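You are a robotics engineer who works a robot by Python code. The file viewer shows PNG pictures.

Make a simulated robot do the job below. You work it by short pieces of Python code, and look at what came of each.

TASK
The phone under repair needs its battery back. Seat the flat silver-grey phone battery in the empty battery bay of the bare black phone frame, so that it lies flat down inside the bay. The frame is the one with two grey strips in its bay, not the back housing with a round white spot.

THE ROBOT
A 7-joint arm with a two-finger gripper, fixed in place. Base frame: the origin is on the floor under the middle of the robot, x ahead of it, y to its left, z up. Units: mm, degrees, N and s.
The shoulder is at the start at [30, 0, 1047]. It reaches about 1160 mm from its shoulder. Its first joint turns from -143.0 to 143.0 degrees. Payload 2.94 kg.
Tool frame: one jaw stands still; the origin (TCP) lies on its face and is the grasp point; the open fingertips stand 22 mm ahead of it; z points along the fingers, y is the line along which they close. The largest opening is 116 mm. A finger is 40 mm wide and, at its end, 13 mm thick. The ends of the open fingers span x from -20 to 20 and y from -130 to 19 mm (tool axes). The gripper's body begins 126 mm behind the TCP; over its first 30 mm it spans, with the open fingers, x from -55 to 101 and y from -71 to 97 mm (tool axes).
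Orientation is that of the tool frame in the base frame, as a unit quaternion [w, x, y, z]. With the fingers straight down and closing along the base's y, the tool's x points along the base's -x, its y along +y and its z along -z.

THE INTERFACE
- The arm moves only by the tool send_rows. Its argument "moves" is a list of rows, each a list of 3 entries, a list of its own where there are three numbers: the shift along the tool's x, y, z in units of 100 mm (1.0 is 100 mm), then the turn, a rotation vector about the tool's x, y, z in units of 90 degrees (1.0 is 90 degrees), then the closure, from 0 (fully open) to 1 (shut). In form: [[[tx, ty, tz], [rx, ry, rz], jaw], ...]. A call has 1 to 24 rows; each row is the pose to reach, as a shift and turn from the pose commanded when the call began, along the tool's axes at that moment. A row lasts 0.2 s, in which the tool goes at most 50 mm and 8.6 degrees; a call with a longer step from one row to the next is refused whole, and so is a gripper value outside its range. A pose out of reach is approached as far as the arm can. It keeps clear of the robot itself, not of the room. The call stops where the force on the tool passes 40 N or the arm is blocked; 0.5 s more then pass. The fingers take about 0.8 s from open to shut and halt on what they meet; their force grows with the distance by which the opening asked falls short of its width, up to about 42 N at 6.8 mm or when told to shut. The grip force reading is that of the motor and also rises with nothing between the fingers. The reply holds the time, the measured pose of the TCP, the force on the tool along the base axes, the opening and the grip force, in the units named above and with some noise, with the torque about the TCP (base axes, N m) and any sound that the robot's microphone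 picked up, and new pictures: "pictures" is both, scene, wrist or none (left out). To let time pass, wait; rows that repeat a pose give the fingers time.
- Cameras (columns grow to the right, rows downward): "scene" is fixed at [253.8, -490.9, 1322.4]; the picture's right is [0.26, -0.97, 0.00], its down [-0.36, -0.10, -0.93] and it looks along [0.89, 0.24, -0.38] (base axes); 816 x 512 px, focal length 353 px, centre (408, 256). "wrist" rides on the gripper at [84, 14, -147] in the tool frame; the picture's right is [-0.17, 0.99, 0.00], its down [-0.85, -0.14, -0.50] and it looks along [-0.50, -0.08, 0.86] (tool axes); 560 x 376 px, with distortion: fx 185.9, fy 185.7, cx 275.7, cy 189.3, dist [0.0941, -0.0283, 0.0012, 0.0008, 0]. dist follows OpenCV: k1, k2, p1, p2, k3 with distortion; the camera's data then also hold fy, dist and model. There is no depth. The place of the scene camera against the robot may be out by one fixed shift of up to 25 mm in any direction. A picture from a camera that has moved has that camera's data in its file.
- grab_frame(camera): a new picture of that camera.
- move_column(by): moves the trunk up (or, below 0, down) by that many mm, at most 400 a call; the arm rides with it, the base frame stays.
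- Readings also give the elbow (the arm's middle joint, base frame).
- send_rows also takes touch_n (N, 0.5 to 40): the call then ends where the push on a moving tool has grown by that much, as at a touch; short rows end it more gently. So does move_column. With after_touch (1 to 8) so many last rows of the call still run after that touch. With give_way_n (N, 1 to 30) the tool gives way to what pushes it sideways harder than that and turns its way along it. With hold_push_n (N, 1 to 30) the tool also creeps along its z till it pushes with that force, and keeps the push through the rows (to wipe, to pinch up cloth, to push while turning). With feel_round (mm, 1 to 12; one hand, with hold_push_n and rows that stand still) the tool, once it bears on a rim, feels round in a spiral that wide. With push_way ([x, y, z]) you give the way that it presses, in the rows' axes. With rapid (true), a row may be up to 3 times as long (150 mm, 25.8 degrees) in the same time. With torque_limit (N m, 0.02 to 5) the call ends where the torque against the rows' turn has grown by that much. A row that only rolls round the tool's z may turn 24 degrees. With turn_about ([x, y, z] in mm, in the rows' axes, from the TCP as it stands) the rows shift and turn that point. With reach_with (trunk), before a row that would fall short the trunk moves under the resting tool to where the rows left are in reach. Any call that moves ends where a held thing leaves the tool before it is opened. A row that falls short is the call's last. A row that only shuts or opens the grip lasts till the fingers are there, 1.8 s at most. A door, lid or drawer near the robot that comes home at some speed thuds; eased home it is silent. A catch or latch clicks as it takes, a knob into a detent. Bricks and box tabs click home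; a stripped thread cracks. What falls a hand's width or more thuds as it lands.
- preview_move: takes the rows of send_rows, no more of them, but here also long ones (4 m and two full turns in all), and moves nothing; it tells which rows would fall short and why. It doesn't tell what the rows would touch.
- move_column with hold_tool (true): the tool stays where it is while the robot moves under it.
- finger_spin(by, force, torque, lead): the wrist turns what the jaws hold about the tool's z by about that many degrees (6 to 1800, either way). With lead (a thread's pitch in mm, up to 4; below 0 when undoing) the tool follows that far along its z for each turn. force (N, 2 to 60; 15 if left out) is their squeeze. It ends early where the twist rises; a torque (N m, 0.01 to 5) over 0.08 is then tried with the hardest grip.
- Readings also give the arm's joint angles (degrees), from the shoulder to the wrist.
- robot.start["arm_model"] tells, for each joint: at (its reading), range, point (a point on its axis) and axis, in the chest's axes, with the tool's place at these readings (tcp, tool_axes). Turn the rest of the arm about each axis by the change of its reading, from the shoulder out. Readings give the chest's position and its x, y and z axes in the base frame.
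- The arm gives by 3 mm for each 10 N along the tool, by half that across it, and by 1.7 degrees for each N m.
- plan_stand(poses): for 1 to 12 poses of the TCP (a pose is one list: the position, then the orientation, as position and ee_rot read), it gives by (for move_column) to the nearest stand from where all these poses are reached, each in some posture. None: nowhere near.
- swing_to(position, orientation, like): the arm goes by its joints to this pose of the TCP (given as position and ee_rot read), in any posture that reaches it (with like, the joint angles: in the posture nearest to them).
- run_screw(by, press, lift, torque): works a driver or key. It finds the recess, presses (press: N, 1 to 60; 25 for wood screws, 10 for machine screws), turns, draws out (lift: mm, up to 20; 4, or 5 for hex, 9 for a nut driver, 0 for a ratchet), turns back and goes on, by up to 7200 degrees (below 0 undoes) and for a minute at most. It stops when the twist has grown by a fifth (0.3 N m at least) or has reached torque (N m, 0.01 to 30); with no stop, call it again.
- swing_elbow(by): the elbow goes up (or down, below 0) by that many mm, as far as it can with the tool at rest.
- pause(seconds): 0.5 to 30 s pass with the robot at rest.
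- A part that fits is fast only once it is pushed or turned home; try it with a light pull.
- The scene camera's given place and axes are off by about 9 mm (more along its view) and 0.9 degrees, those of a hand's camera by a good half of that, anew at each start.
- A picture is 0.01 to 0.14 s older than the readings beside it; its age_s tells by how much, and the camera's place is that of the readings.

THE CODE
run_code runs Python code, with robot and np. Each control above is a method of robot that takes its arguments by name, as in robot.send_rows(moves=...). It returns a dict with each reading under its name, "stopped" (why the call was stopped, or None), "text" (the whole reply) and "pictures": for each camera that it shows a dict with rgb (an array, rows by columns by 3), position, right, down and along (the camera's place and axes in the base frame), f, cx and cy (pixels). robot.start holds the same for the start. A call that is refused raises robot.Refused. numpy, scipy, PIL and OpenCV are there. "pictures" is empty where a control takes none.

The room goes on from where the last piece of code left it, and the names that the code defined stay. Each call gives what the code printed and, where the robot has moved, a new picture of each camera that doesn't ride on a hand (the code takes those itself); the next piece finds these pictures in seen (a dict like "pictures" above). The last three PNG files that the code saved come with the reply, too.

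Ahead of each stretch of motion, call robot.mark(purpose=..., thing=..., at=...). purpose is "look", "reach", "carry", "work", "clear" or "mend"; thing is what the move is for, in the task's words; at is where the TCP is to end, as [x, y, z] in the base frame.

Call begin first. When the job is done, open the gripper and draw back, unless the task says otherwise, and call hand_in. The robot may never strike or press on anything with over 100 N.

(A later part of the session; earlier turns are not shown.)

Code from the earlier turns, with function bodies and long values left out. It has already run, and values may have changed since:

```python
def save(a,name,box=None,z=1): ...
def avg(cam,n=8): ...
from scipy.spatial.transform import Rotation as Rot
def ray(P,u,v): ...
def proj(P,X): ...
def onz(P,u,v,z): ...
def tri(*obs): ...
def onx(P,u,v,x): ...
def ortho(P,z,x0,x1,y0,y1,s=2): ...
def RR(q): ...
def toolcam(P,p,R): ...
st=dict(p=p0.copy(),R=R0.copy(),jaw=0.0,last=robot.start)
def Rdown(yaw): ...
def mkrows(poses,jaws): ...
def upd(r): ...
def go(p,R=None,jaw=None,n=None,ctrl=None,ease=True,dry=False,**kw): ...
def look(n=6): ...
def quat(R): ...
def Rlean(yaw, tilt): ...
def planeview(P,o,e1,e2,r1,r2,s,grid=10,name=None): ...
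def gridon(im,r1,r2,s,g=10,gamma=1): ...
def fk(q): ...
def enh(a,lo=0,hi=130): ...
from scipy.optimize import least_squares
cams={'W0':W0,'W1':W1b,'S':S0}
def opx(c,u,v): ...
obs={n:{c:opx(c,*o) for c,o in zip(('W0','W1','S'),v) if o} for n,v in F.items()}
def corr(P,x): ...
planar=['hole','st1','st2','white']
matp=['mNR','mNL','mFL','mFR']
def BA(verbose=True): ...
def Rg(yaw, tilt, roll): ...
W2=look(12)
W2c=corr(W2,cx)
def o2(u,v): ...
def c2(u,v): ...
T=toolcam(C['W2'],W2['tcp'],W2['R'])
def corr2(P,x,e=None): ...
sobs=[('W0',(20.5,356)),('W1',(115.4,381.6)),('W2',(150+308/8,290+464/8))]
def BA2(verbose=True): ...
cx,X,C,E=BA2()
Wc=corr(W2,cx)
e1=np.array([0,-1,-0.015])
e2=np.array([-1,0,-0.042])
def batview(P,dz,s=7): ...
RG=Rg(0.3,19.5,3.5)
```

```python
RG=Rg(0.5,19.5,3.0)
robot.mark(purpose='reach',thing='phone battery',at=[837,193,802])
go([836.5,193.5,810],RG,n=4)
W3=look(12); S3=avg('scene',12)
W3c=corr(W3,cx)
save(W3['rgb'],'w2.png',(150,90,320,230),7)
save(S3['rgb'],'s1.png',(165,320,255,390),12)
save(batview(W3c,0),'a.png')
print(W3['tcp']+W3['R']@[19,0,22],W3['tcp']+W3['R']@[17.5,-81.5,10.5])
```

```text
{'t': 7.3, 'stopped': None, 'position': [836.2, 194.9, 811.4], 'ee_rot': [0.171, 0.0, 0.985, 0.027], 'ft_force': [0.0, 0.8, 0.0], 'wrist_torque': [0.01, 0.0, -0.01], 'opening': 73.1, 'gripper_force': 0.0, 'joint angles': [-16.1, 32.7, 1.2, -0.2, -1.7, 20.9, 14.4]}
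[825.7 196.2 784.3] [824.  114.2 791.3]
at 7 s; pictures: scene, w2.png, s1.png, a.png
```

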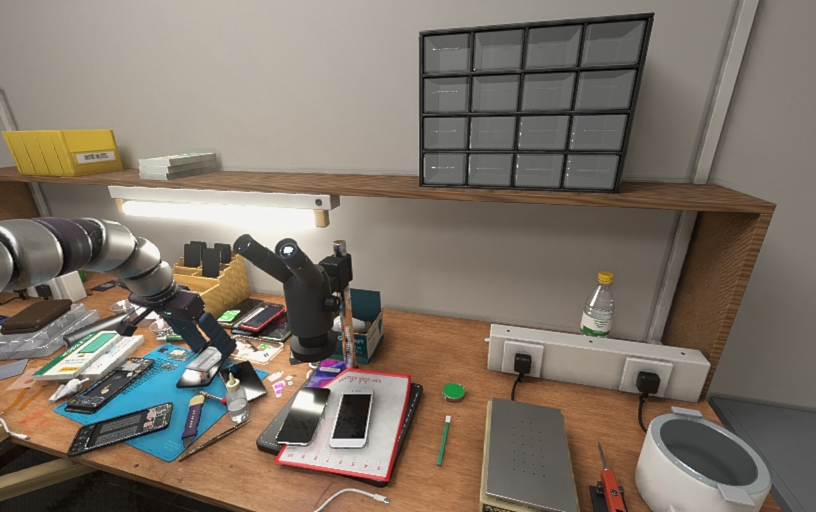

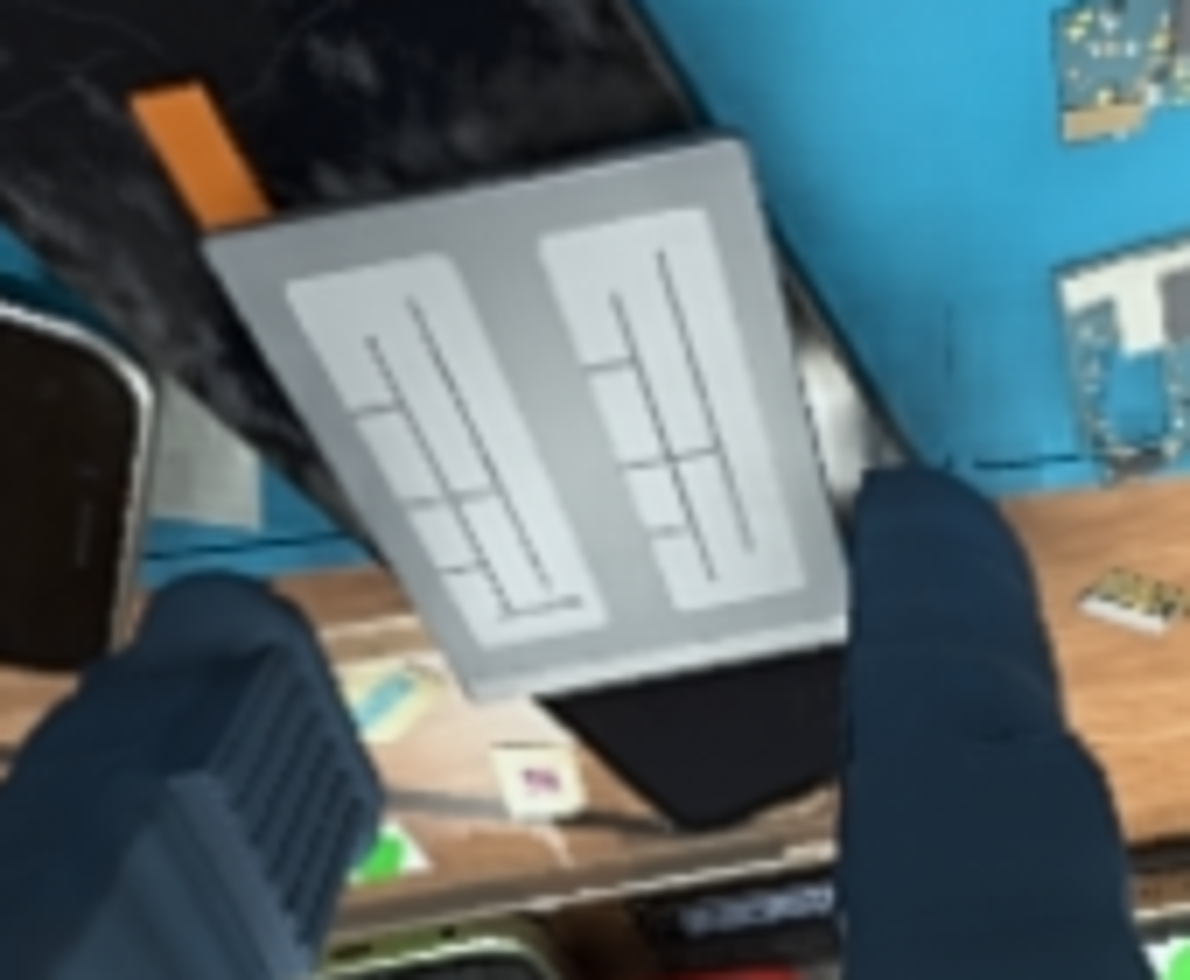

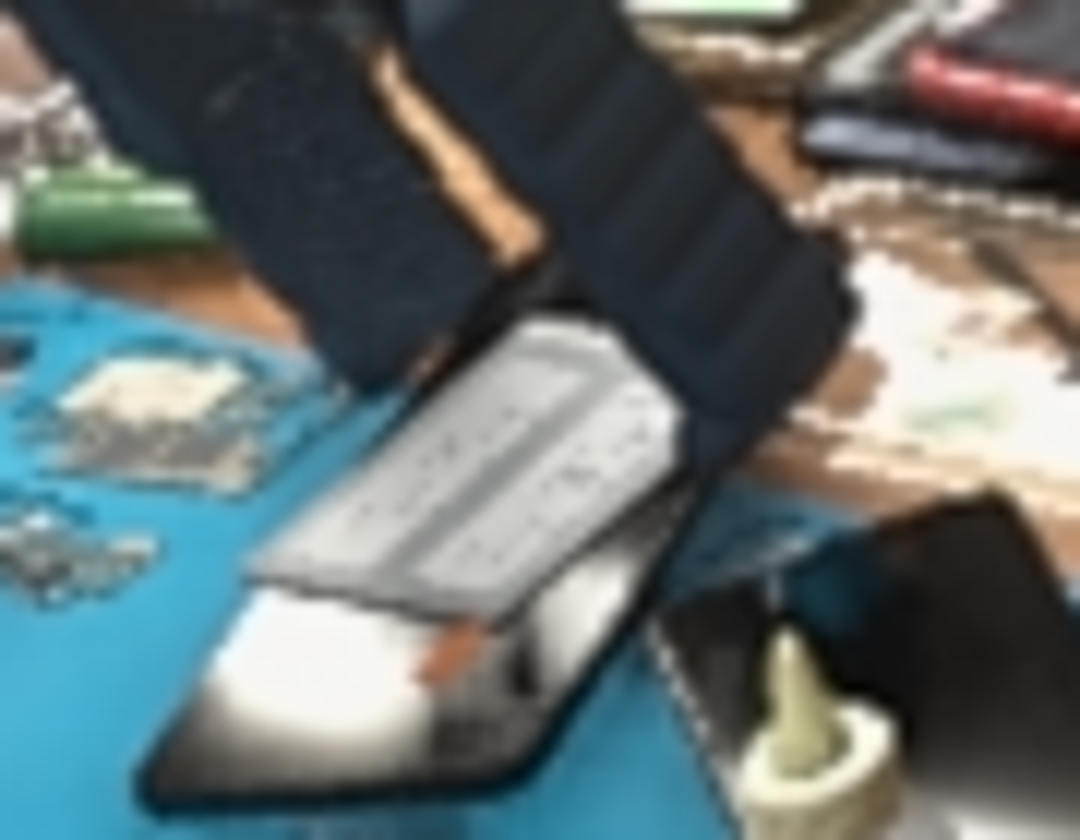

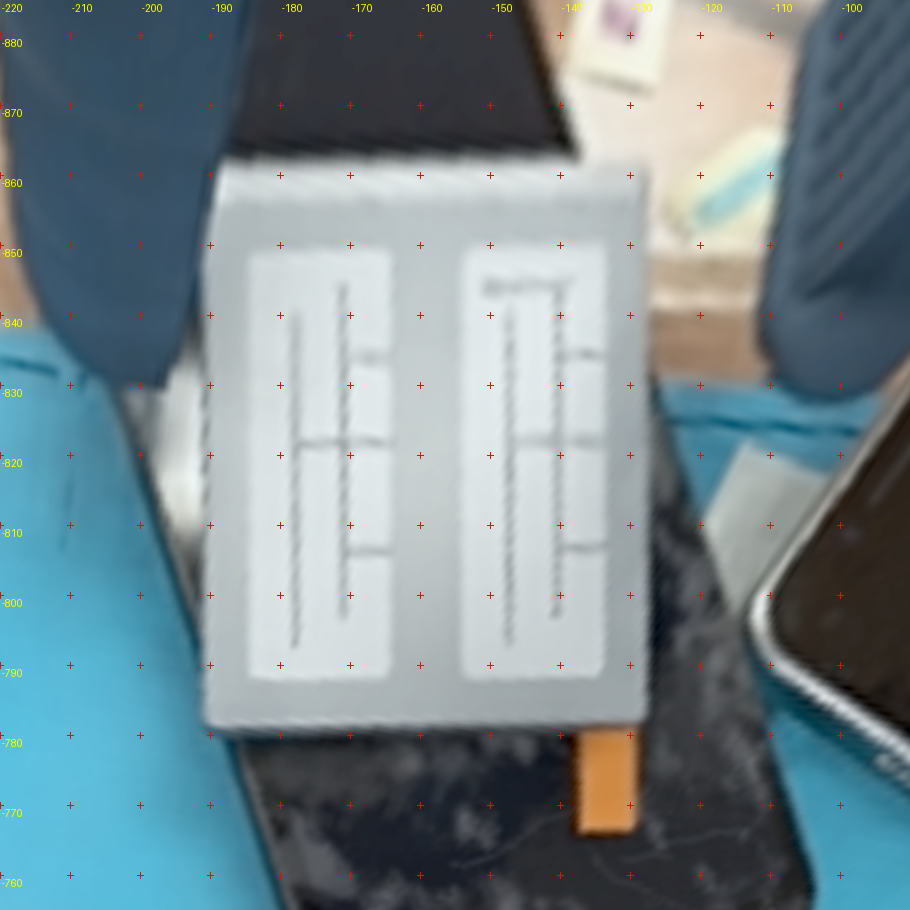

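```python
def steps(deltas,jaw=None,Rs=None,**kw):
    jaw=st['jaw'] if jaw is None else jaw
    jaws=jaw if np.ndim(jaw) else [jaw]*len(deltas)
    poses=[(st['p']+np.array(d,float),st['R'] if Rs is None else Rs[i]) for i,d in enumerate(deltas)]
    r=robot.send_rows(moves=mkrows(poses,jaws),**kw); st['jaw']=jaws[-1]; upd(r); return r
ds=[[0,-1.3,-2],[0,-2.5,-4],[0,-2.7,-6]]+[[0,-2.7,-6-0.8*i] for i in range(1,10)]
r=steps(ds,touch_n=2.0)
print(r['text'])
W4=look(12); S4=avg('scene',12)
W4c=corr(W4,cx)
save(W4['rgb'],'w2.png',(150,90,320,230),7)
save(S4['rgb'],'s1.png',(165,320,255,390),12)
save(batview(W4c,0),'a.png')
print(W4['tcp']+W4['R']@[19,0,22],W4['tcp']+W4['R']@[17.5,-81.5,10.5])
```

```text
{'t': 9.2, 'stopped': "stopped in row 7: the force on the tool changed by as much as was asked; the commanded pose now lies on the row's line, as far along as the tool got", 'position': [835.4, 191.4, 803.1], 'ee_rot': [0.171, 0.0, 0.985, 0.027], 'ft_force': [-1.0, -0.4, 0.5], 'wrist_torque': [-0.02, 0.0, 0.0], 'opening': 73.1, 'gripper_force': 0.1, 'joint angles': [-15.8, 33.0, 1.2, -0.3, -1.6, 20.7, 14.1]}
t: 9.2
position: [835.4, 191.4, 803.1]
ee_rot: [0.171, 0.0, 0.985, 0.027]
ft_force: [-1.0, -0.4, 0.5]
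wrist_torque: [-0.02, 0.0, 0.0]
opening: 73.1
gripper_force: 0.1
joint angles: [-15.8, 33.0, 1.2, -0.3, -1.6, 20.7, 14.1]
elbow: [519.5, 129.3, 1156.6]
joints allow a turn about the tool's z of: [160.0, -190.0]
trunk travel left (down, up): [-225.0, 265.0]
chest position: [2.9, 1.7, 1130.4]
chest axes: [[1.0, 0.0, -0.0026], [0.0, 1.0, -0.0008], [0.0026, 0.0008, 1.0]]
stopped in row 7: the force on the tool changed by as much as was asked; the commanded pose now lies on the row's line, as far along as the tool got
[824.9 192.7 776. ] [823.2 110.7 783. ]
at 9 s; pictures: scene, w2.png, s1.png, a.png
```

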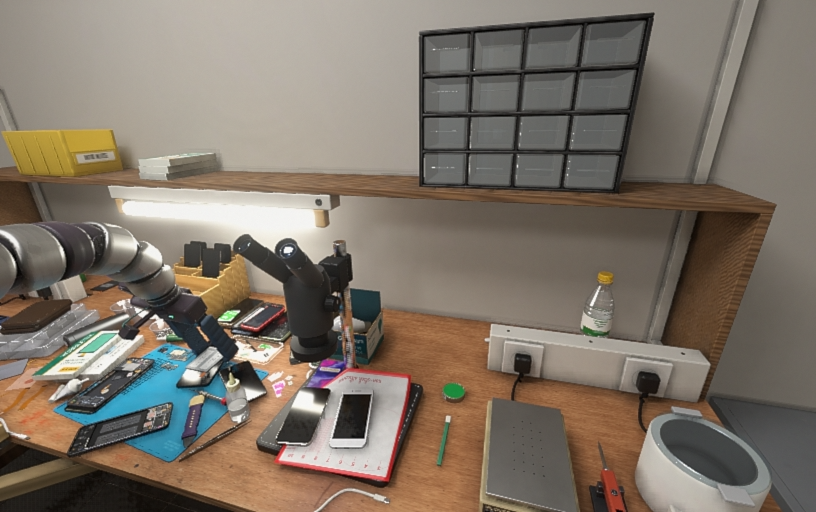

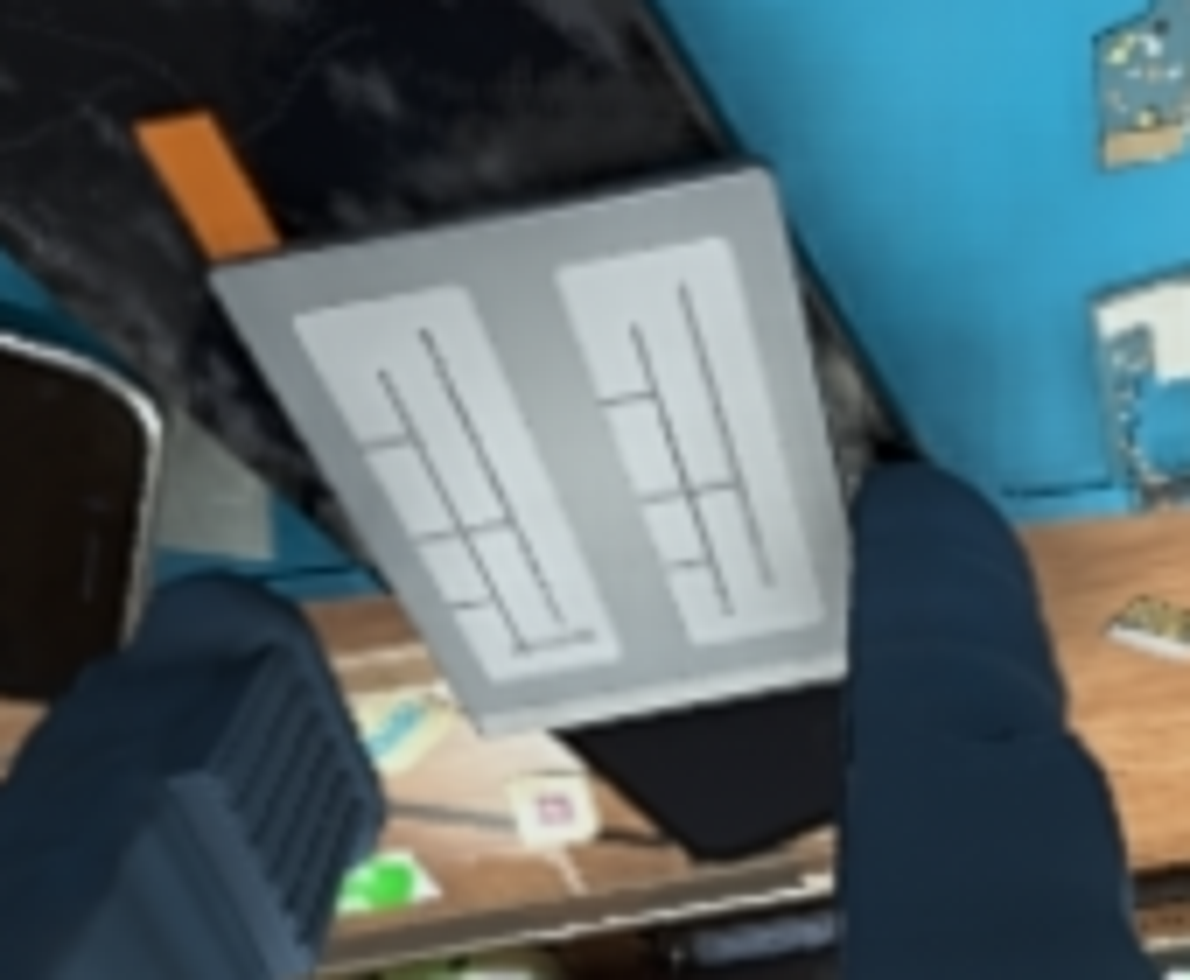

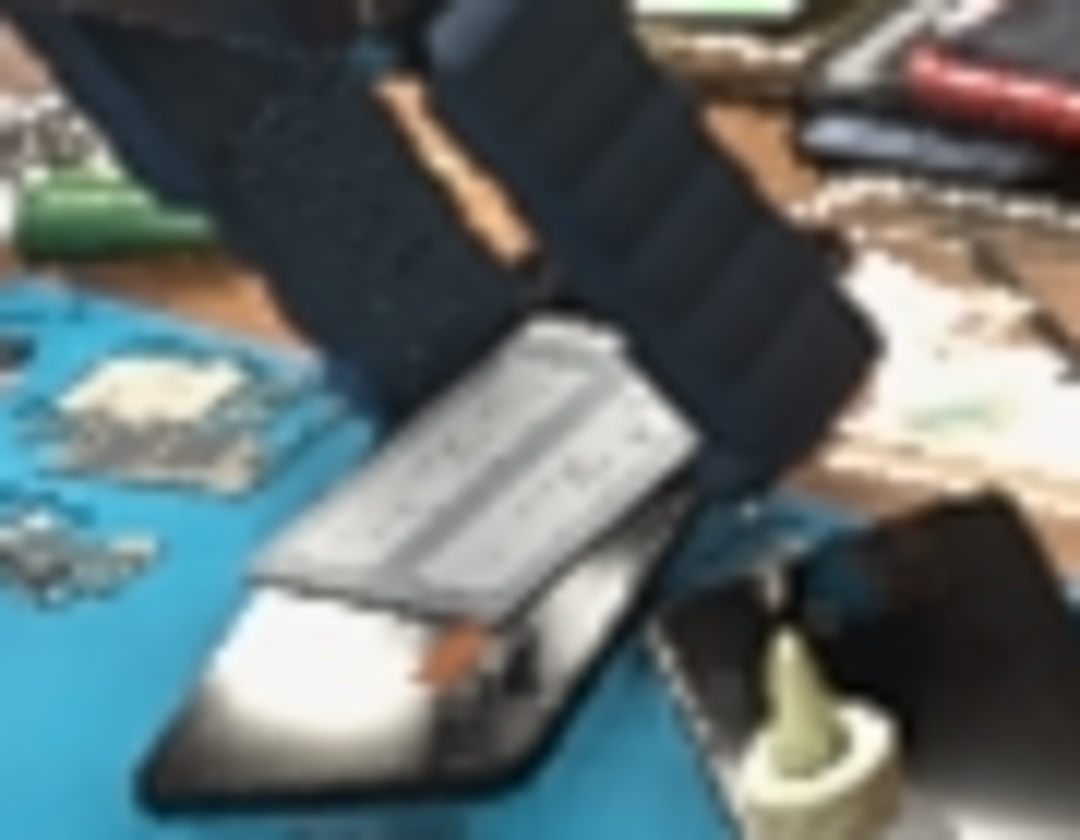

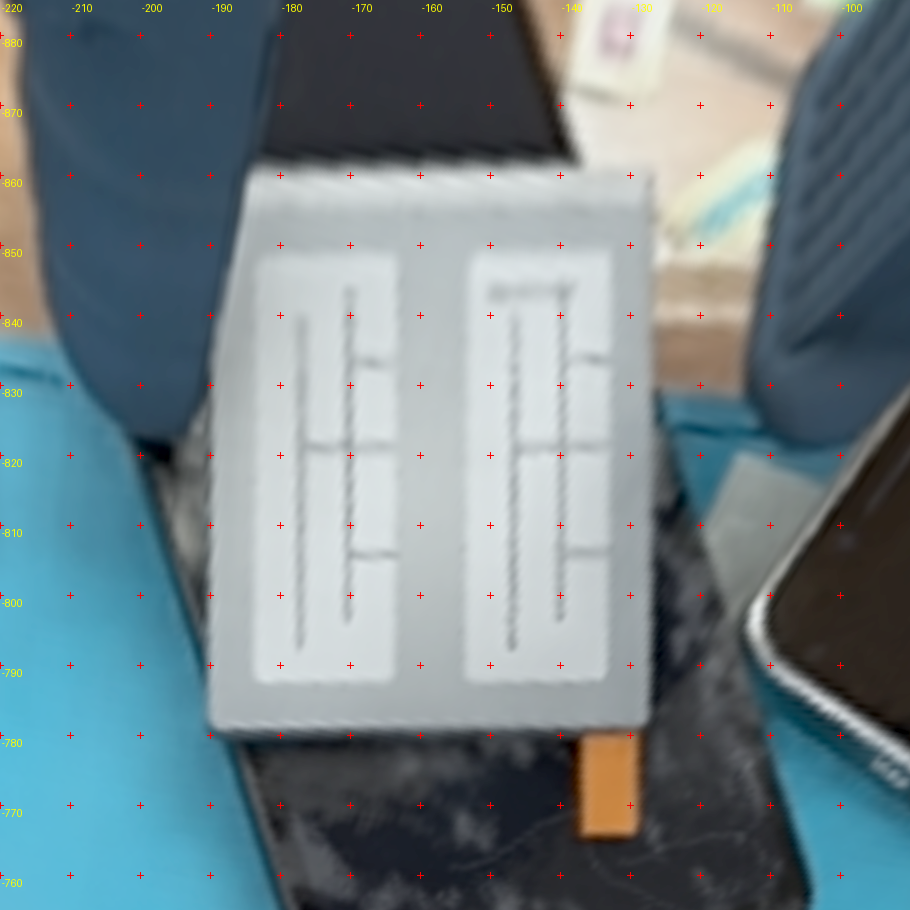

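```python
corner=np.array([19.,0,22])
c0=st['p']+st['R']@corner
seq=[(-1.5,.3,.5),(-3,.3,1),(-4.5,.3,1.5),(-6,.3,2),(-7,.2,2.4),(-7,-.3,2.4),(-7,-.8,2.4),(-7,-1.3,2.4)]
ds=[];Rs=[]
for dy,dz,ro in seq:
    R=Rot.from_euler('x',ro,degrees=True).as_matrix()@st['R']; Rs.append(R); ds.append(c0+[0,dy,dz]-R@corner-st['p'])
robot.mark(purpose='reach',thing='phone battery',at=(st['p']+ds[-2]).tolist())
r=steps(ds,Rs=Rs,touch_n=2.0)
W5=look(12); S5=avg('scene',12)
W5c=corr(W5,cx)
save(W5['rgb'],'w2.png',(150,90,320,230),7)
save(S5['rgb'],'s1.png',(165,320,255,390),12)
save(batview(W5c,0),'a.png')
print(W5['tcp']+W5['R']@[19,0,22],W5['tcp']+W5['R']@[17.5,-81.5,10.5],W5['tcp']+W5['R']@[17.5,-70.5,12.5])
```

```text
{'t': 10.4, 'stopped': "stopped in row 4: the force on the tool changed by as much as was asked; the commanded pose now lies on the row's line, as far along as the tool got", 'position': [837.5, 190.2, 803.1], 'ee_rot': [0.171, 0.001, 0.985, 0.036], 'ft_force': [-0.6, -0.3, 2.7], 'wrist_torque': [-0.04, 0.02, 0.01], 'opening': 73.1, 'gripper_force': 0.1, 'joint angles': [-14.9, 33.0, 1.0, -0.2, -0.2, 20.6, 13.3]}
[827. 192. 776.] [825.4 109.9 781.5] [826.  121.  780.5]
at 10 s; pictures: scene, w2.png, s1.png, a.png
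```

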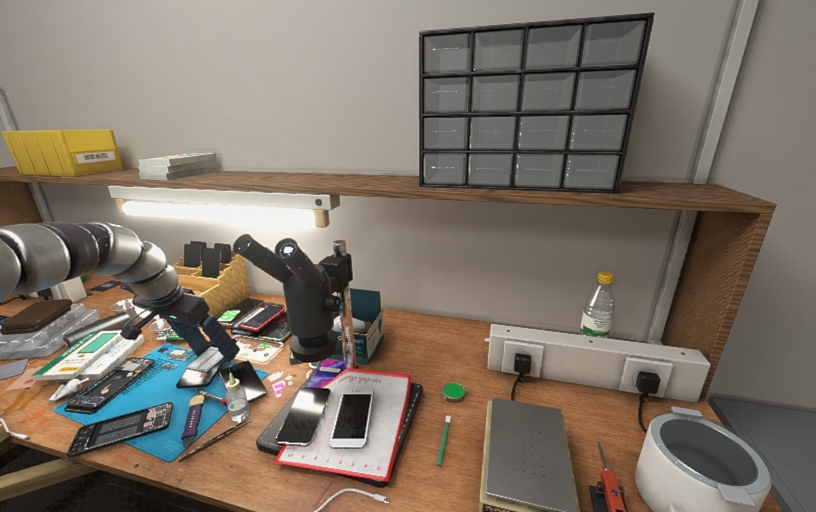

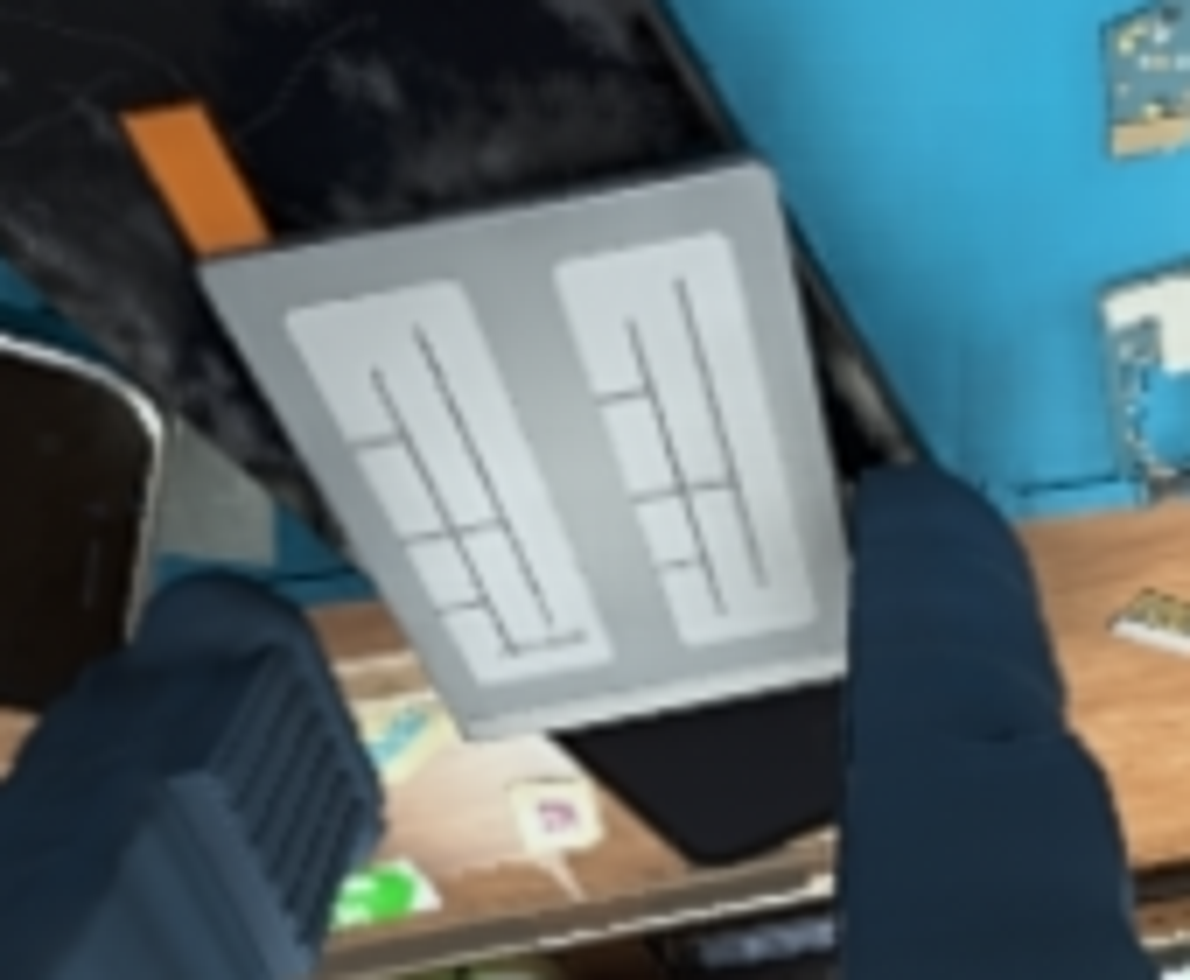

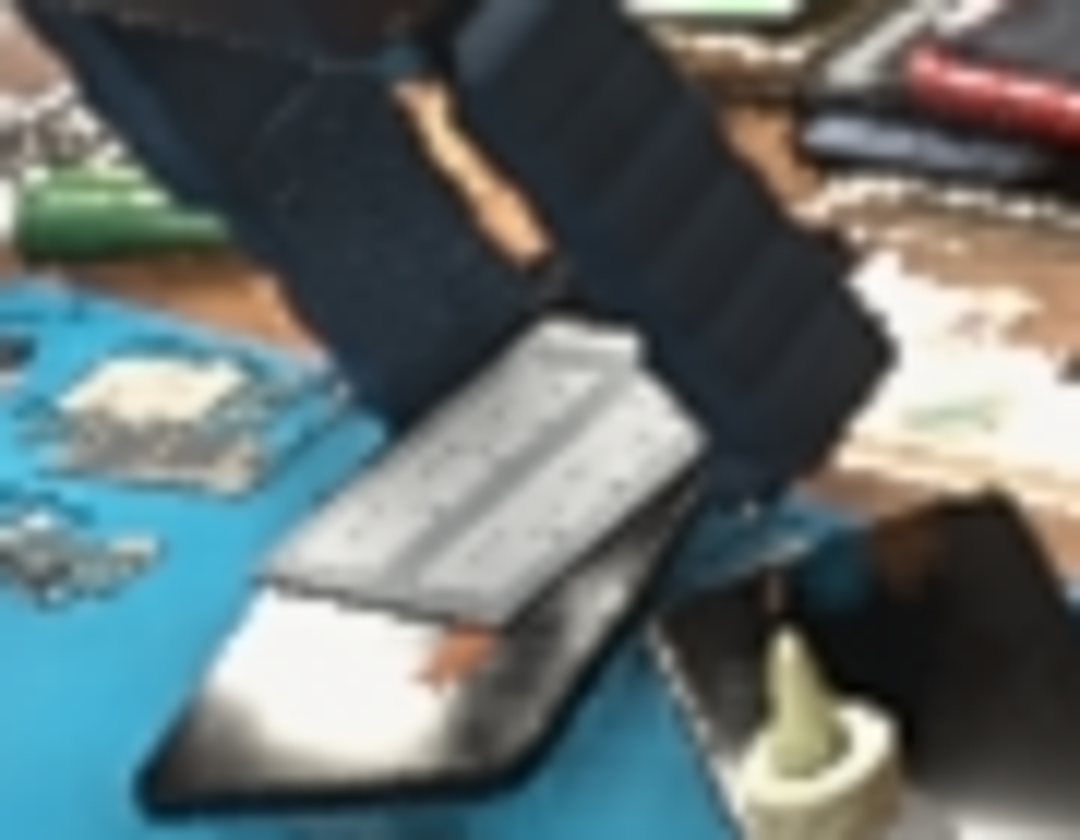

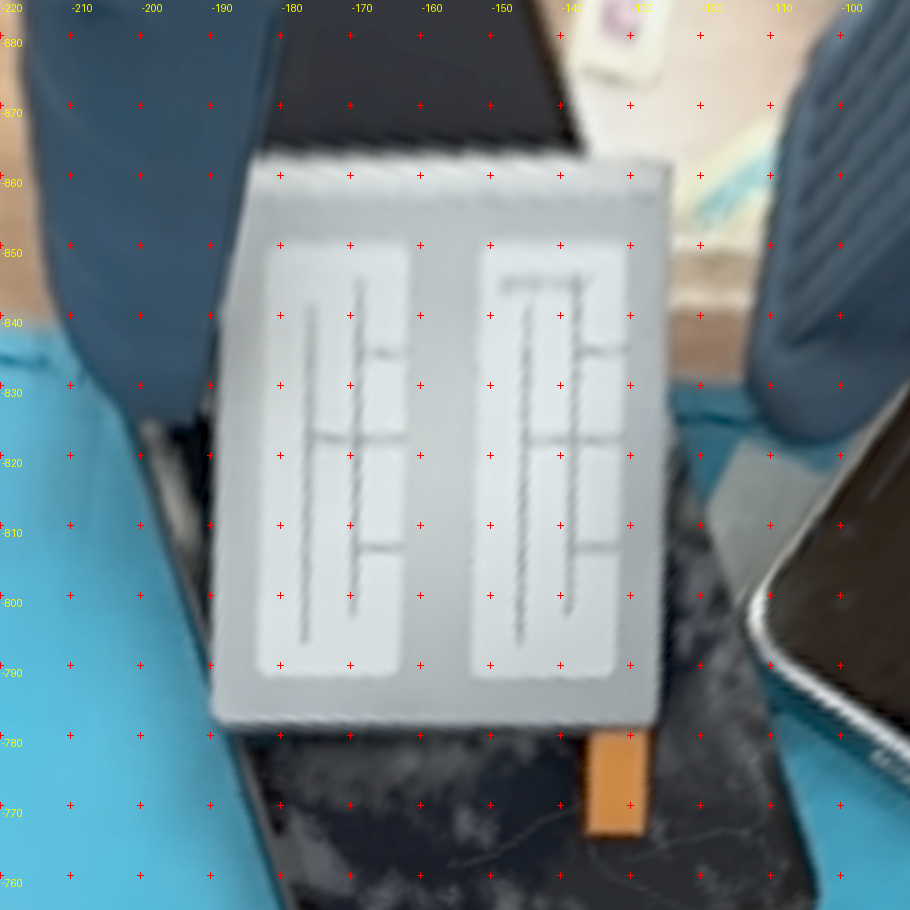

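```python
c0=st['p']+st['R']@corner
seq=[(-.8,.9,.3),(-2.2,1.0,.7),(-3.6,1.0,1.1),(-4.5,.8,1.3),(-4.5,.6,1.3),(-4.5,.6,1.3)]
ds=[];Rs=[]
for dy,dz,ro in seq:
    R=Rot.from_euler('x',ro,degrees=True).as_matrix()@st['R']; Rs.append(R); ds.append(c0+[0,dy,dz]-R@corner-st['p'])
r=steps(ds,Rs=Rs)
W6=look(12); S6=avg('scene',12)
W6c=corr(W6,cx)
save(W6['rgb'],'w2.png',(150,90,320,230),7)
save(S6['rgb'],'s1.png',(165,320,255,390),12)
save(batview(W6c,0),'a.png')
print(W6['tcp']+W6['R']@[19,0,22],W6['tcp']+W6['R']@[17.5,-81.5,10.5],W6['tcp']+W6['R']@[17.5,-70.5,12.5])
```

```text
{'t': 11.7, 'stopped': None, 'position': [837.4, 184.5, 803.1], 'ee_rot': [0.17, 0.004, 0.984, 0.048], 'ft_force': [-0.7, 0.7, 0.9], 'wrist_torque': [0.02, 0.0, -0.01], 'opening': 73.1, 'gripper_force': 0.0, 'joint angles': [-13.6, 32.4, 0.8, 0.7, 1.7, 19.8, 11.9]}
[826.9 187.  776.1] [825.1 104.8 779.6] [825.7 115.9 778.8]
at 12 s; pictures: scene, w2.png, s1.png, a.png
```

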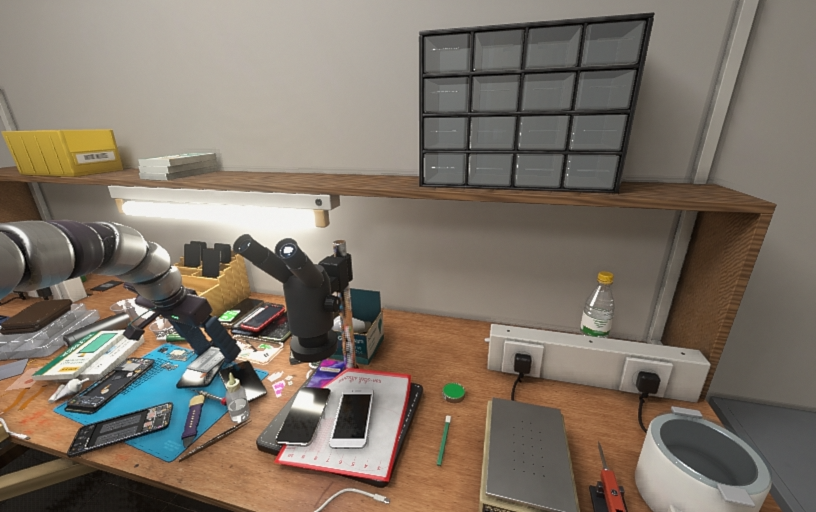

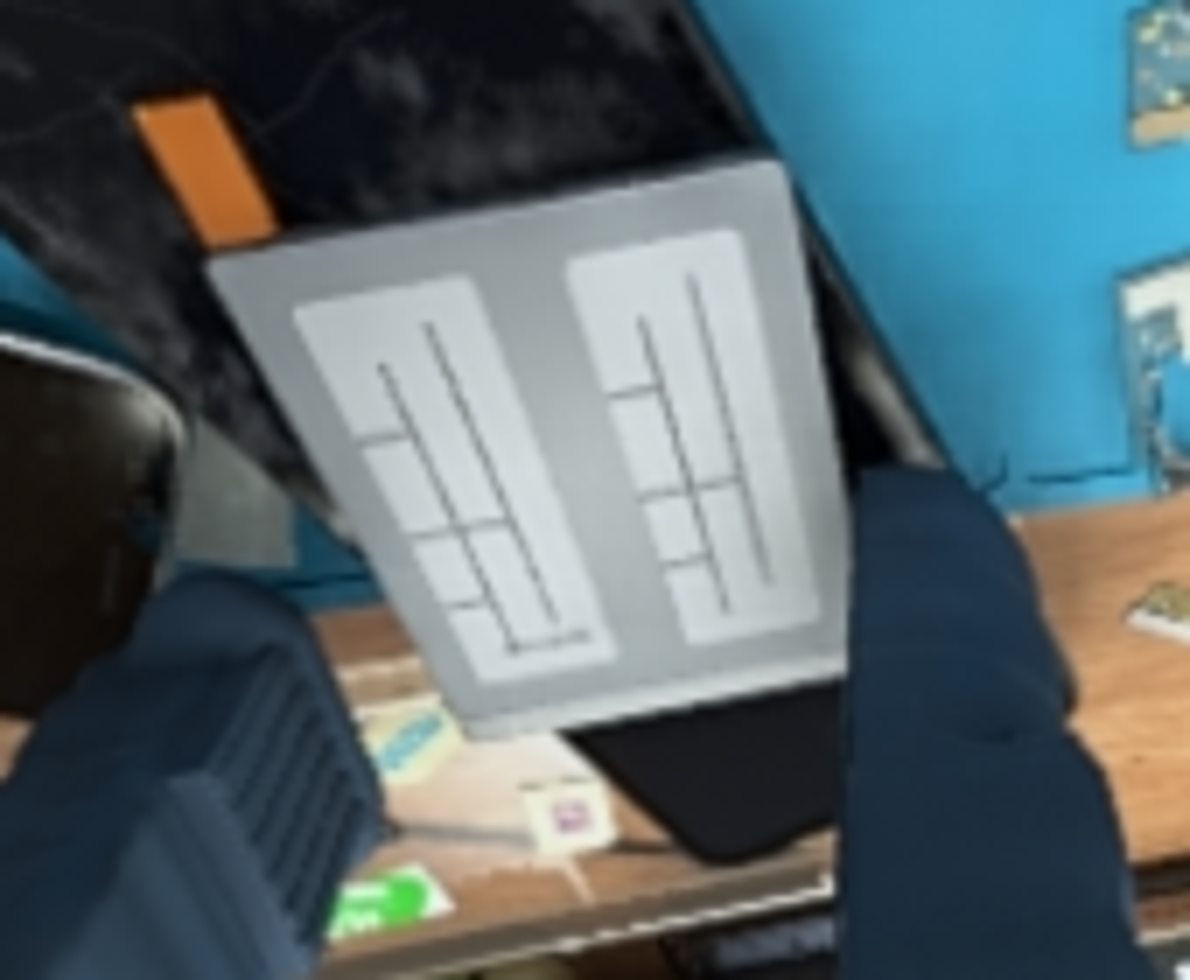

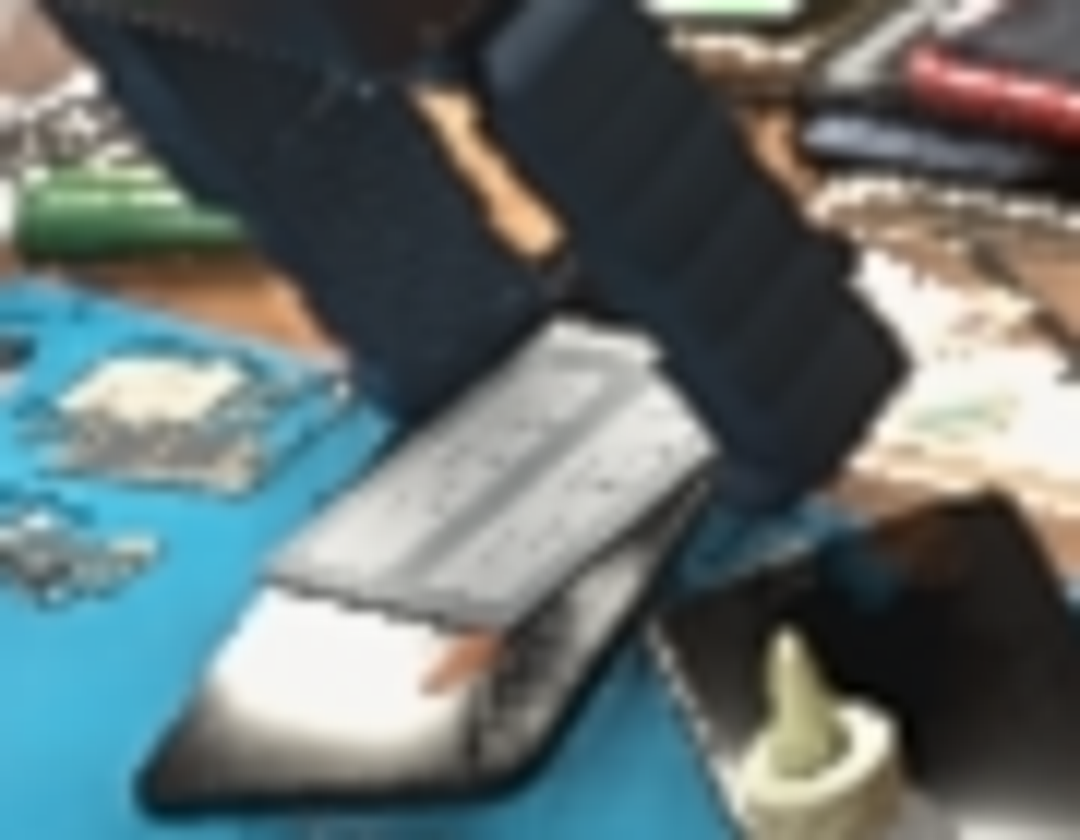

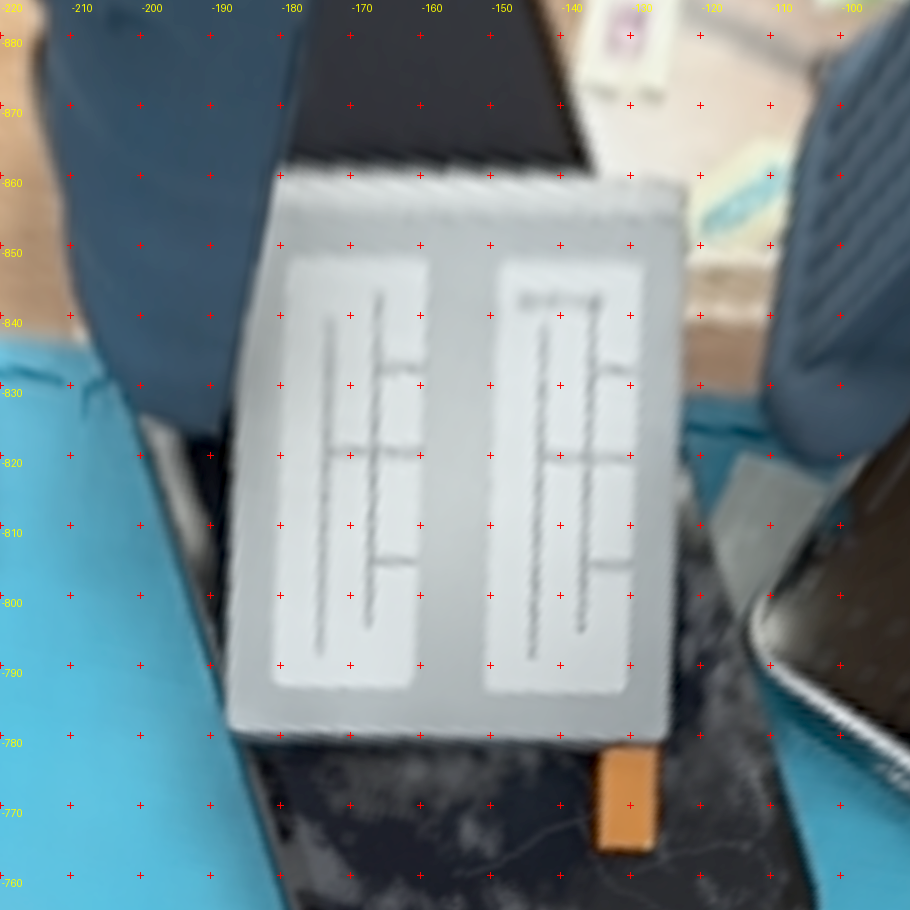

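```python
r=steps([[0,0,0]]*4,jaw=[0.415,0.455,0.5,0.5])
W7=look(12); S7=avg('scene',12)
W7c=corr(W7,cx)
save(W7['rgb'],'w2.png',(150,90,320,230),7)
save(S7['rgb'],'s1.png',(165,320,255,390),12)
save(batview(W7c,0),'a.png')
```

```text
{'t': 13.3, 'stopped': None, 'position': [836.4, 184.7, 802.6], 'ee_rot': [0.172, 0.003, 0.984, 0.05], 'ft_force': [0.1, -1.7, 1.4], 'wrist_torque': [-0.09, -0.01, 0.06], 'opening': 61.0, 'gripper_force': 22.3, 'joint angles': [-13.5, 32.2, 0.8, 1.1, 1.8, 19.5, 11.7]}
at 14 s; pictures: scene, w2.png, s1.png, a.png
```

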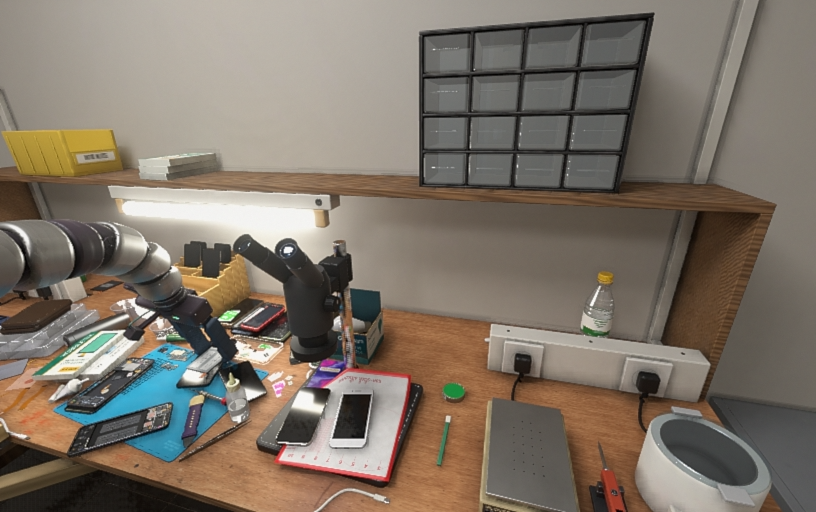

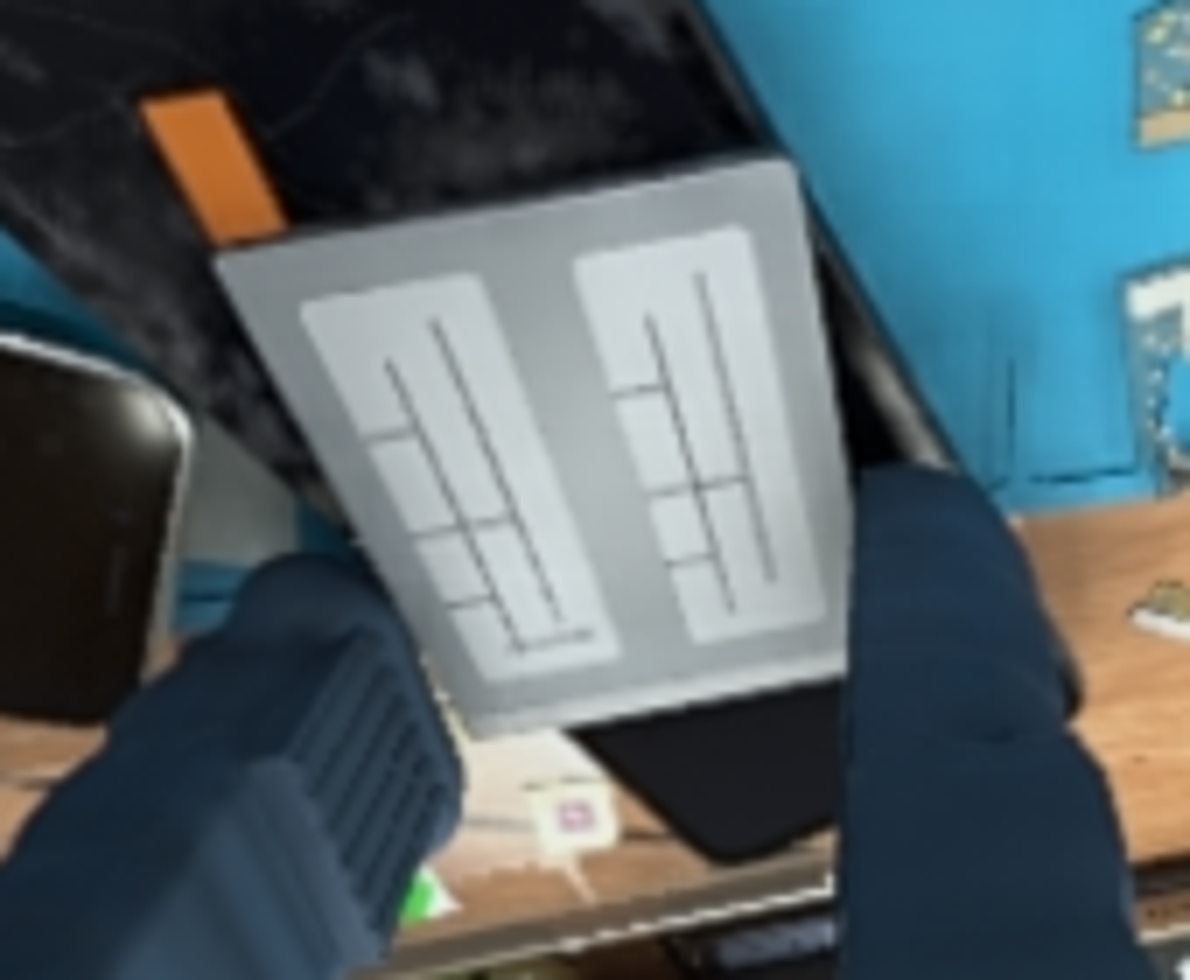

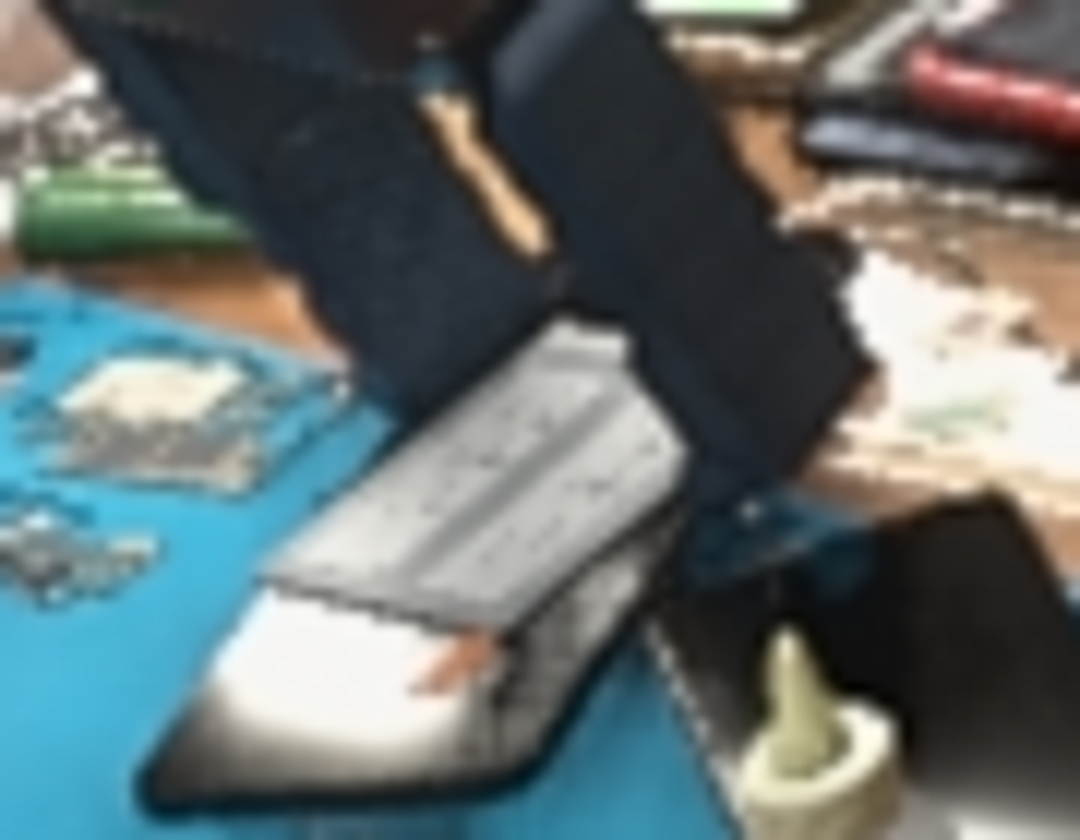

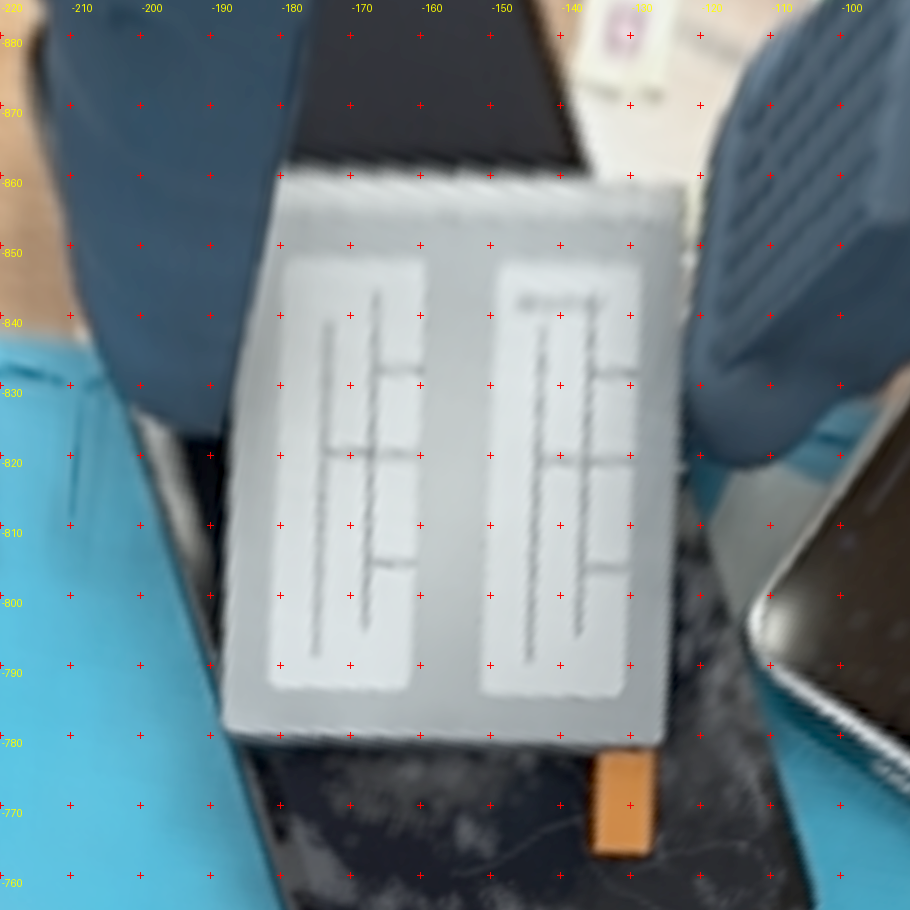

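```python
robot.mark(purpose='carry',thing='phone battery',at=[630,190,800])
go(st['p']+[-8,0,26],n=5,ctrl=st['p']+[0,0,16])
W8=look(12); S8=avg('scene',12)
W8c=corr(W8,cx)
save(W8['rgb'],'w2.png',(150,90,320,230),7)
save(S8['rgb'],'s1.png',(160,310,255,390),12)
x1,X1,C1=cx,X,C
Pf=C['W1']
a=np.radians(-49); u=np.array([np.cos(a),np.sin(a),0]); v=np.array([-np.sin(a),np.cos(a),0])
save(gridon(planeview(Pf,[621,186,767],u,-v,(-85,85),(-50,50),8),(-85,85),(-50,50),8,gamma=.6),'a.png')
```

```text
{'t': 15.0, 'stopped': None, 'position': [828.1, 184.2, 830.1], 'ee_rot': [0.171, 0.004, 0.984, 0.051], 'ft_force': [-0.4, -0.4, 0.0], 'wrist_torque': [-0.03, 0.01, -0.02], 'opening': 61.0, 'gripper_force': 21.9, 'joint angles': [-13.3, 29.8, 0.6, 3.9, 1.8, 18.1, 11.8]}
at 15 s; pictures: scene, w2.png, s1.png, a.png
```

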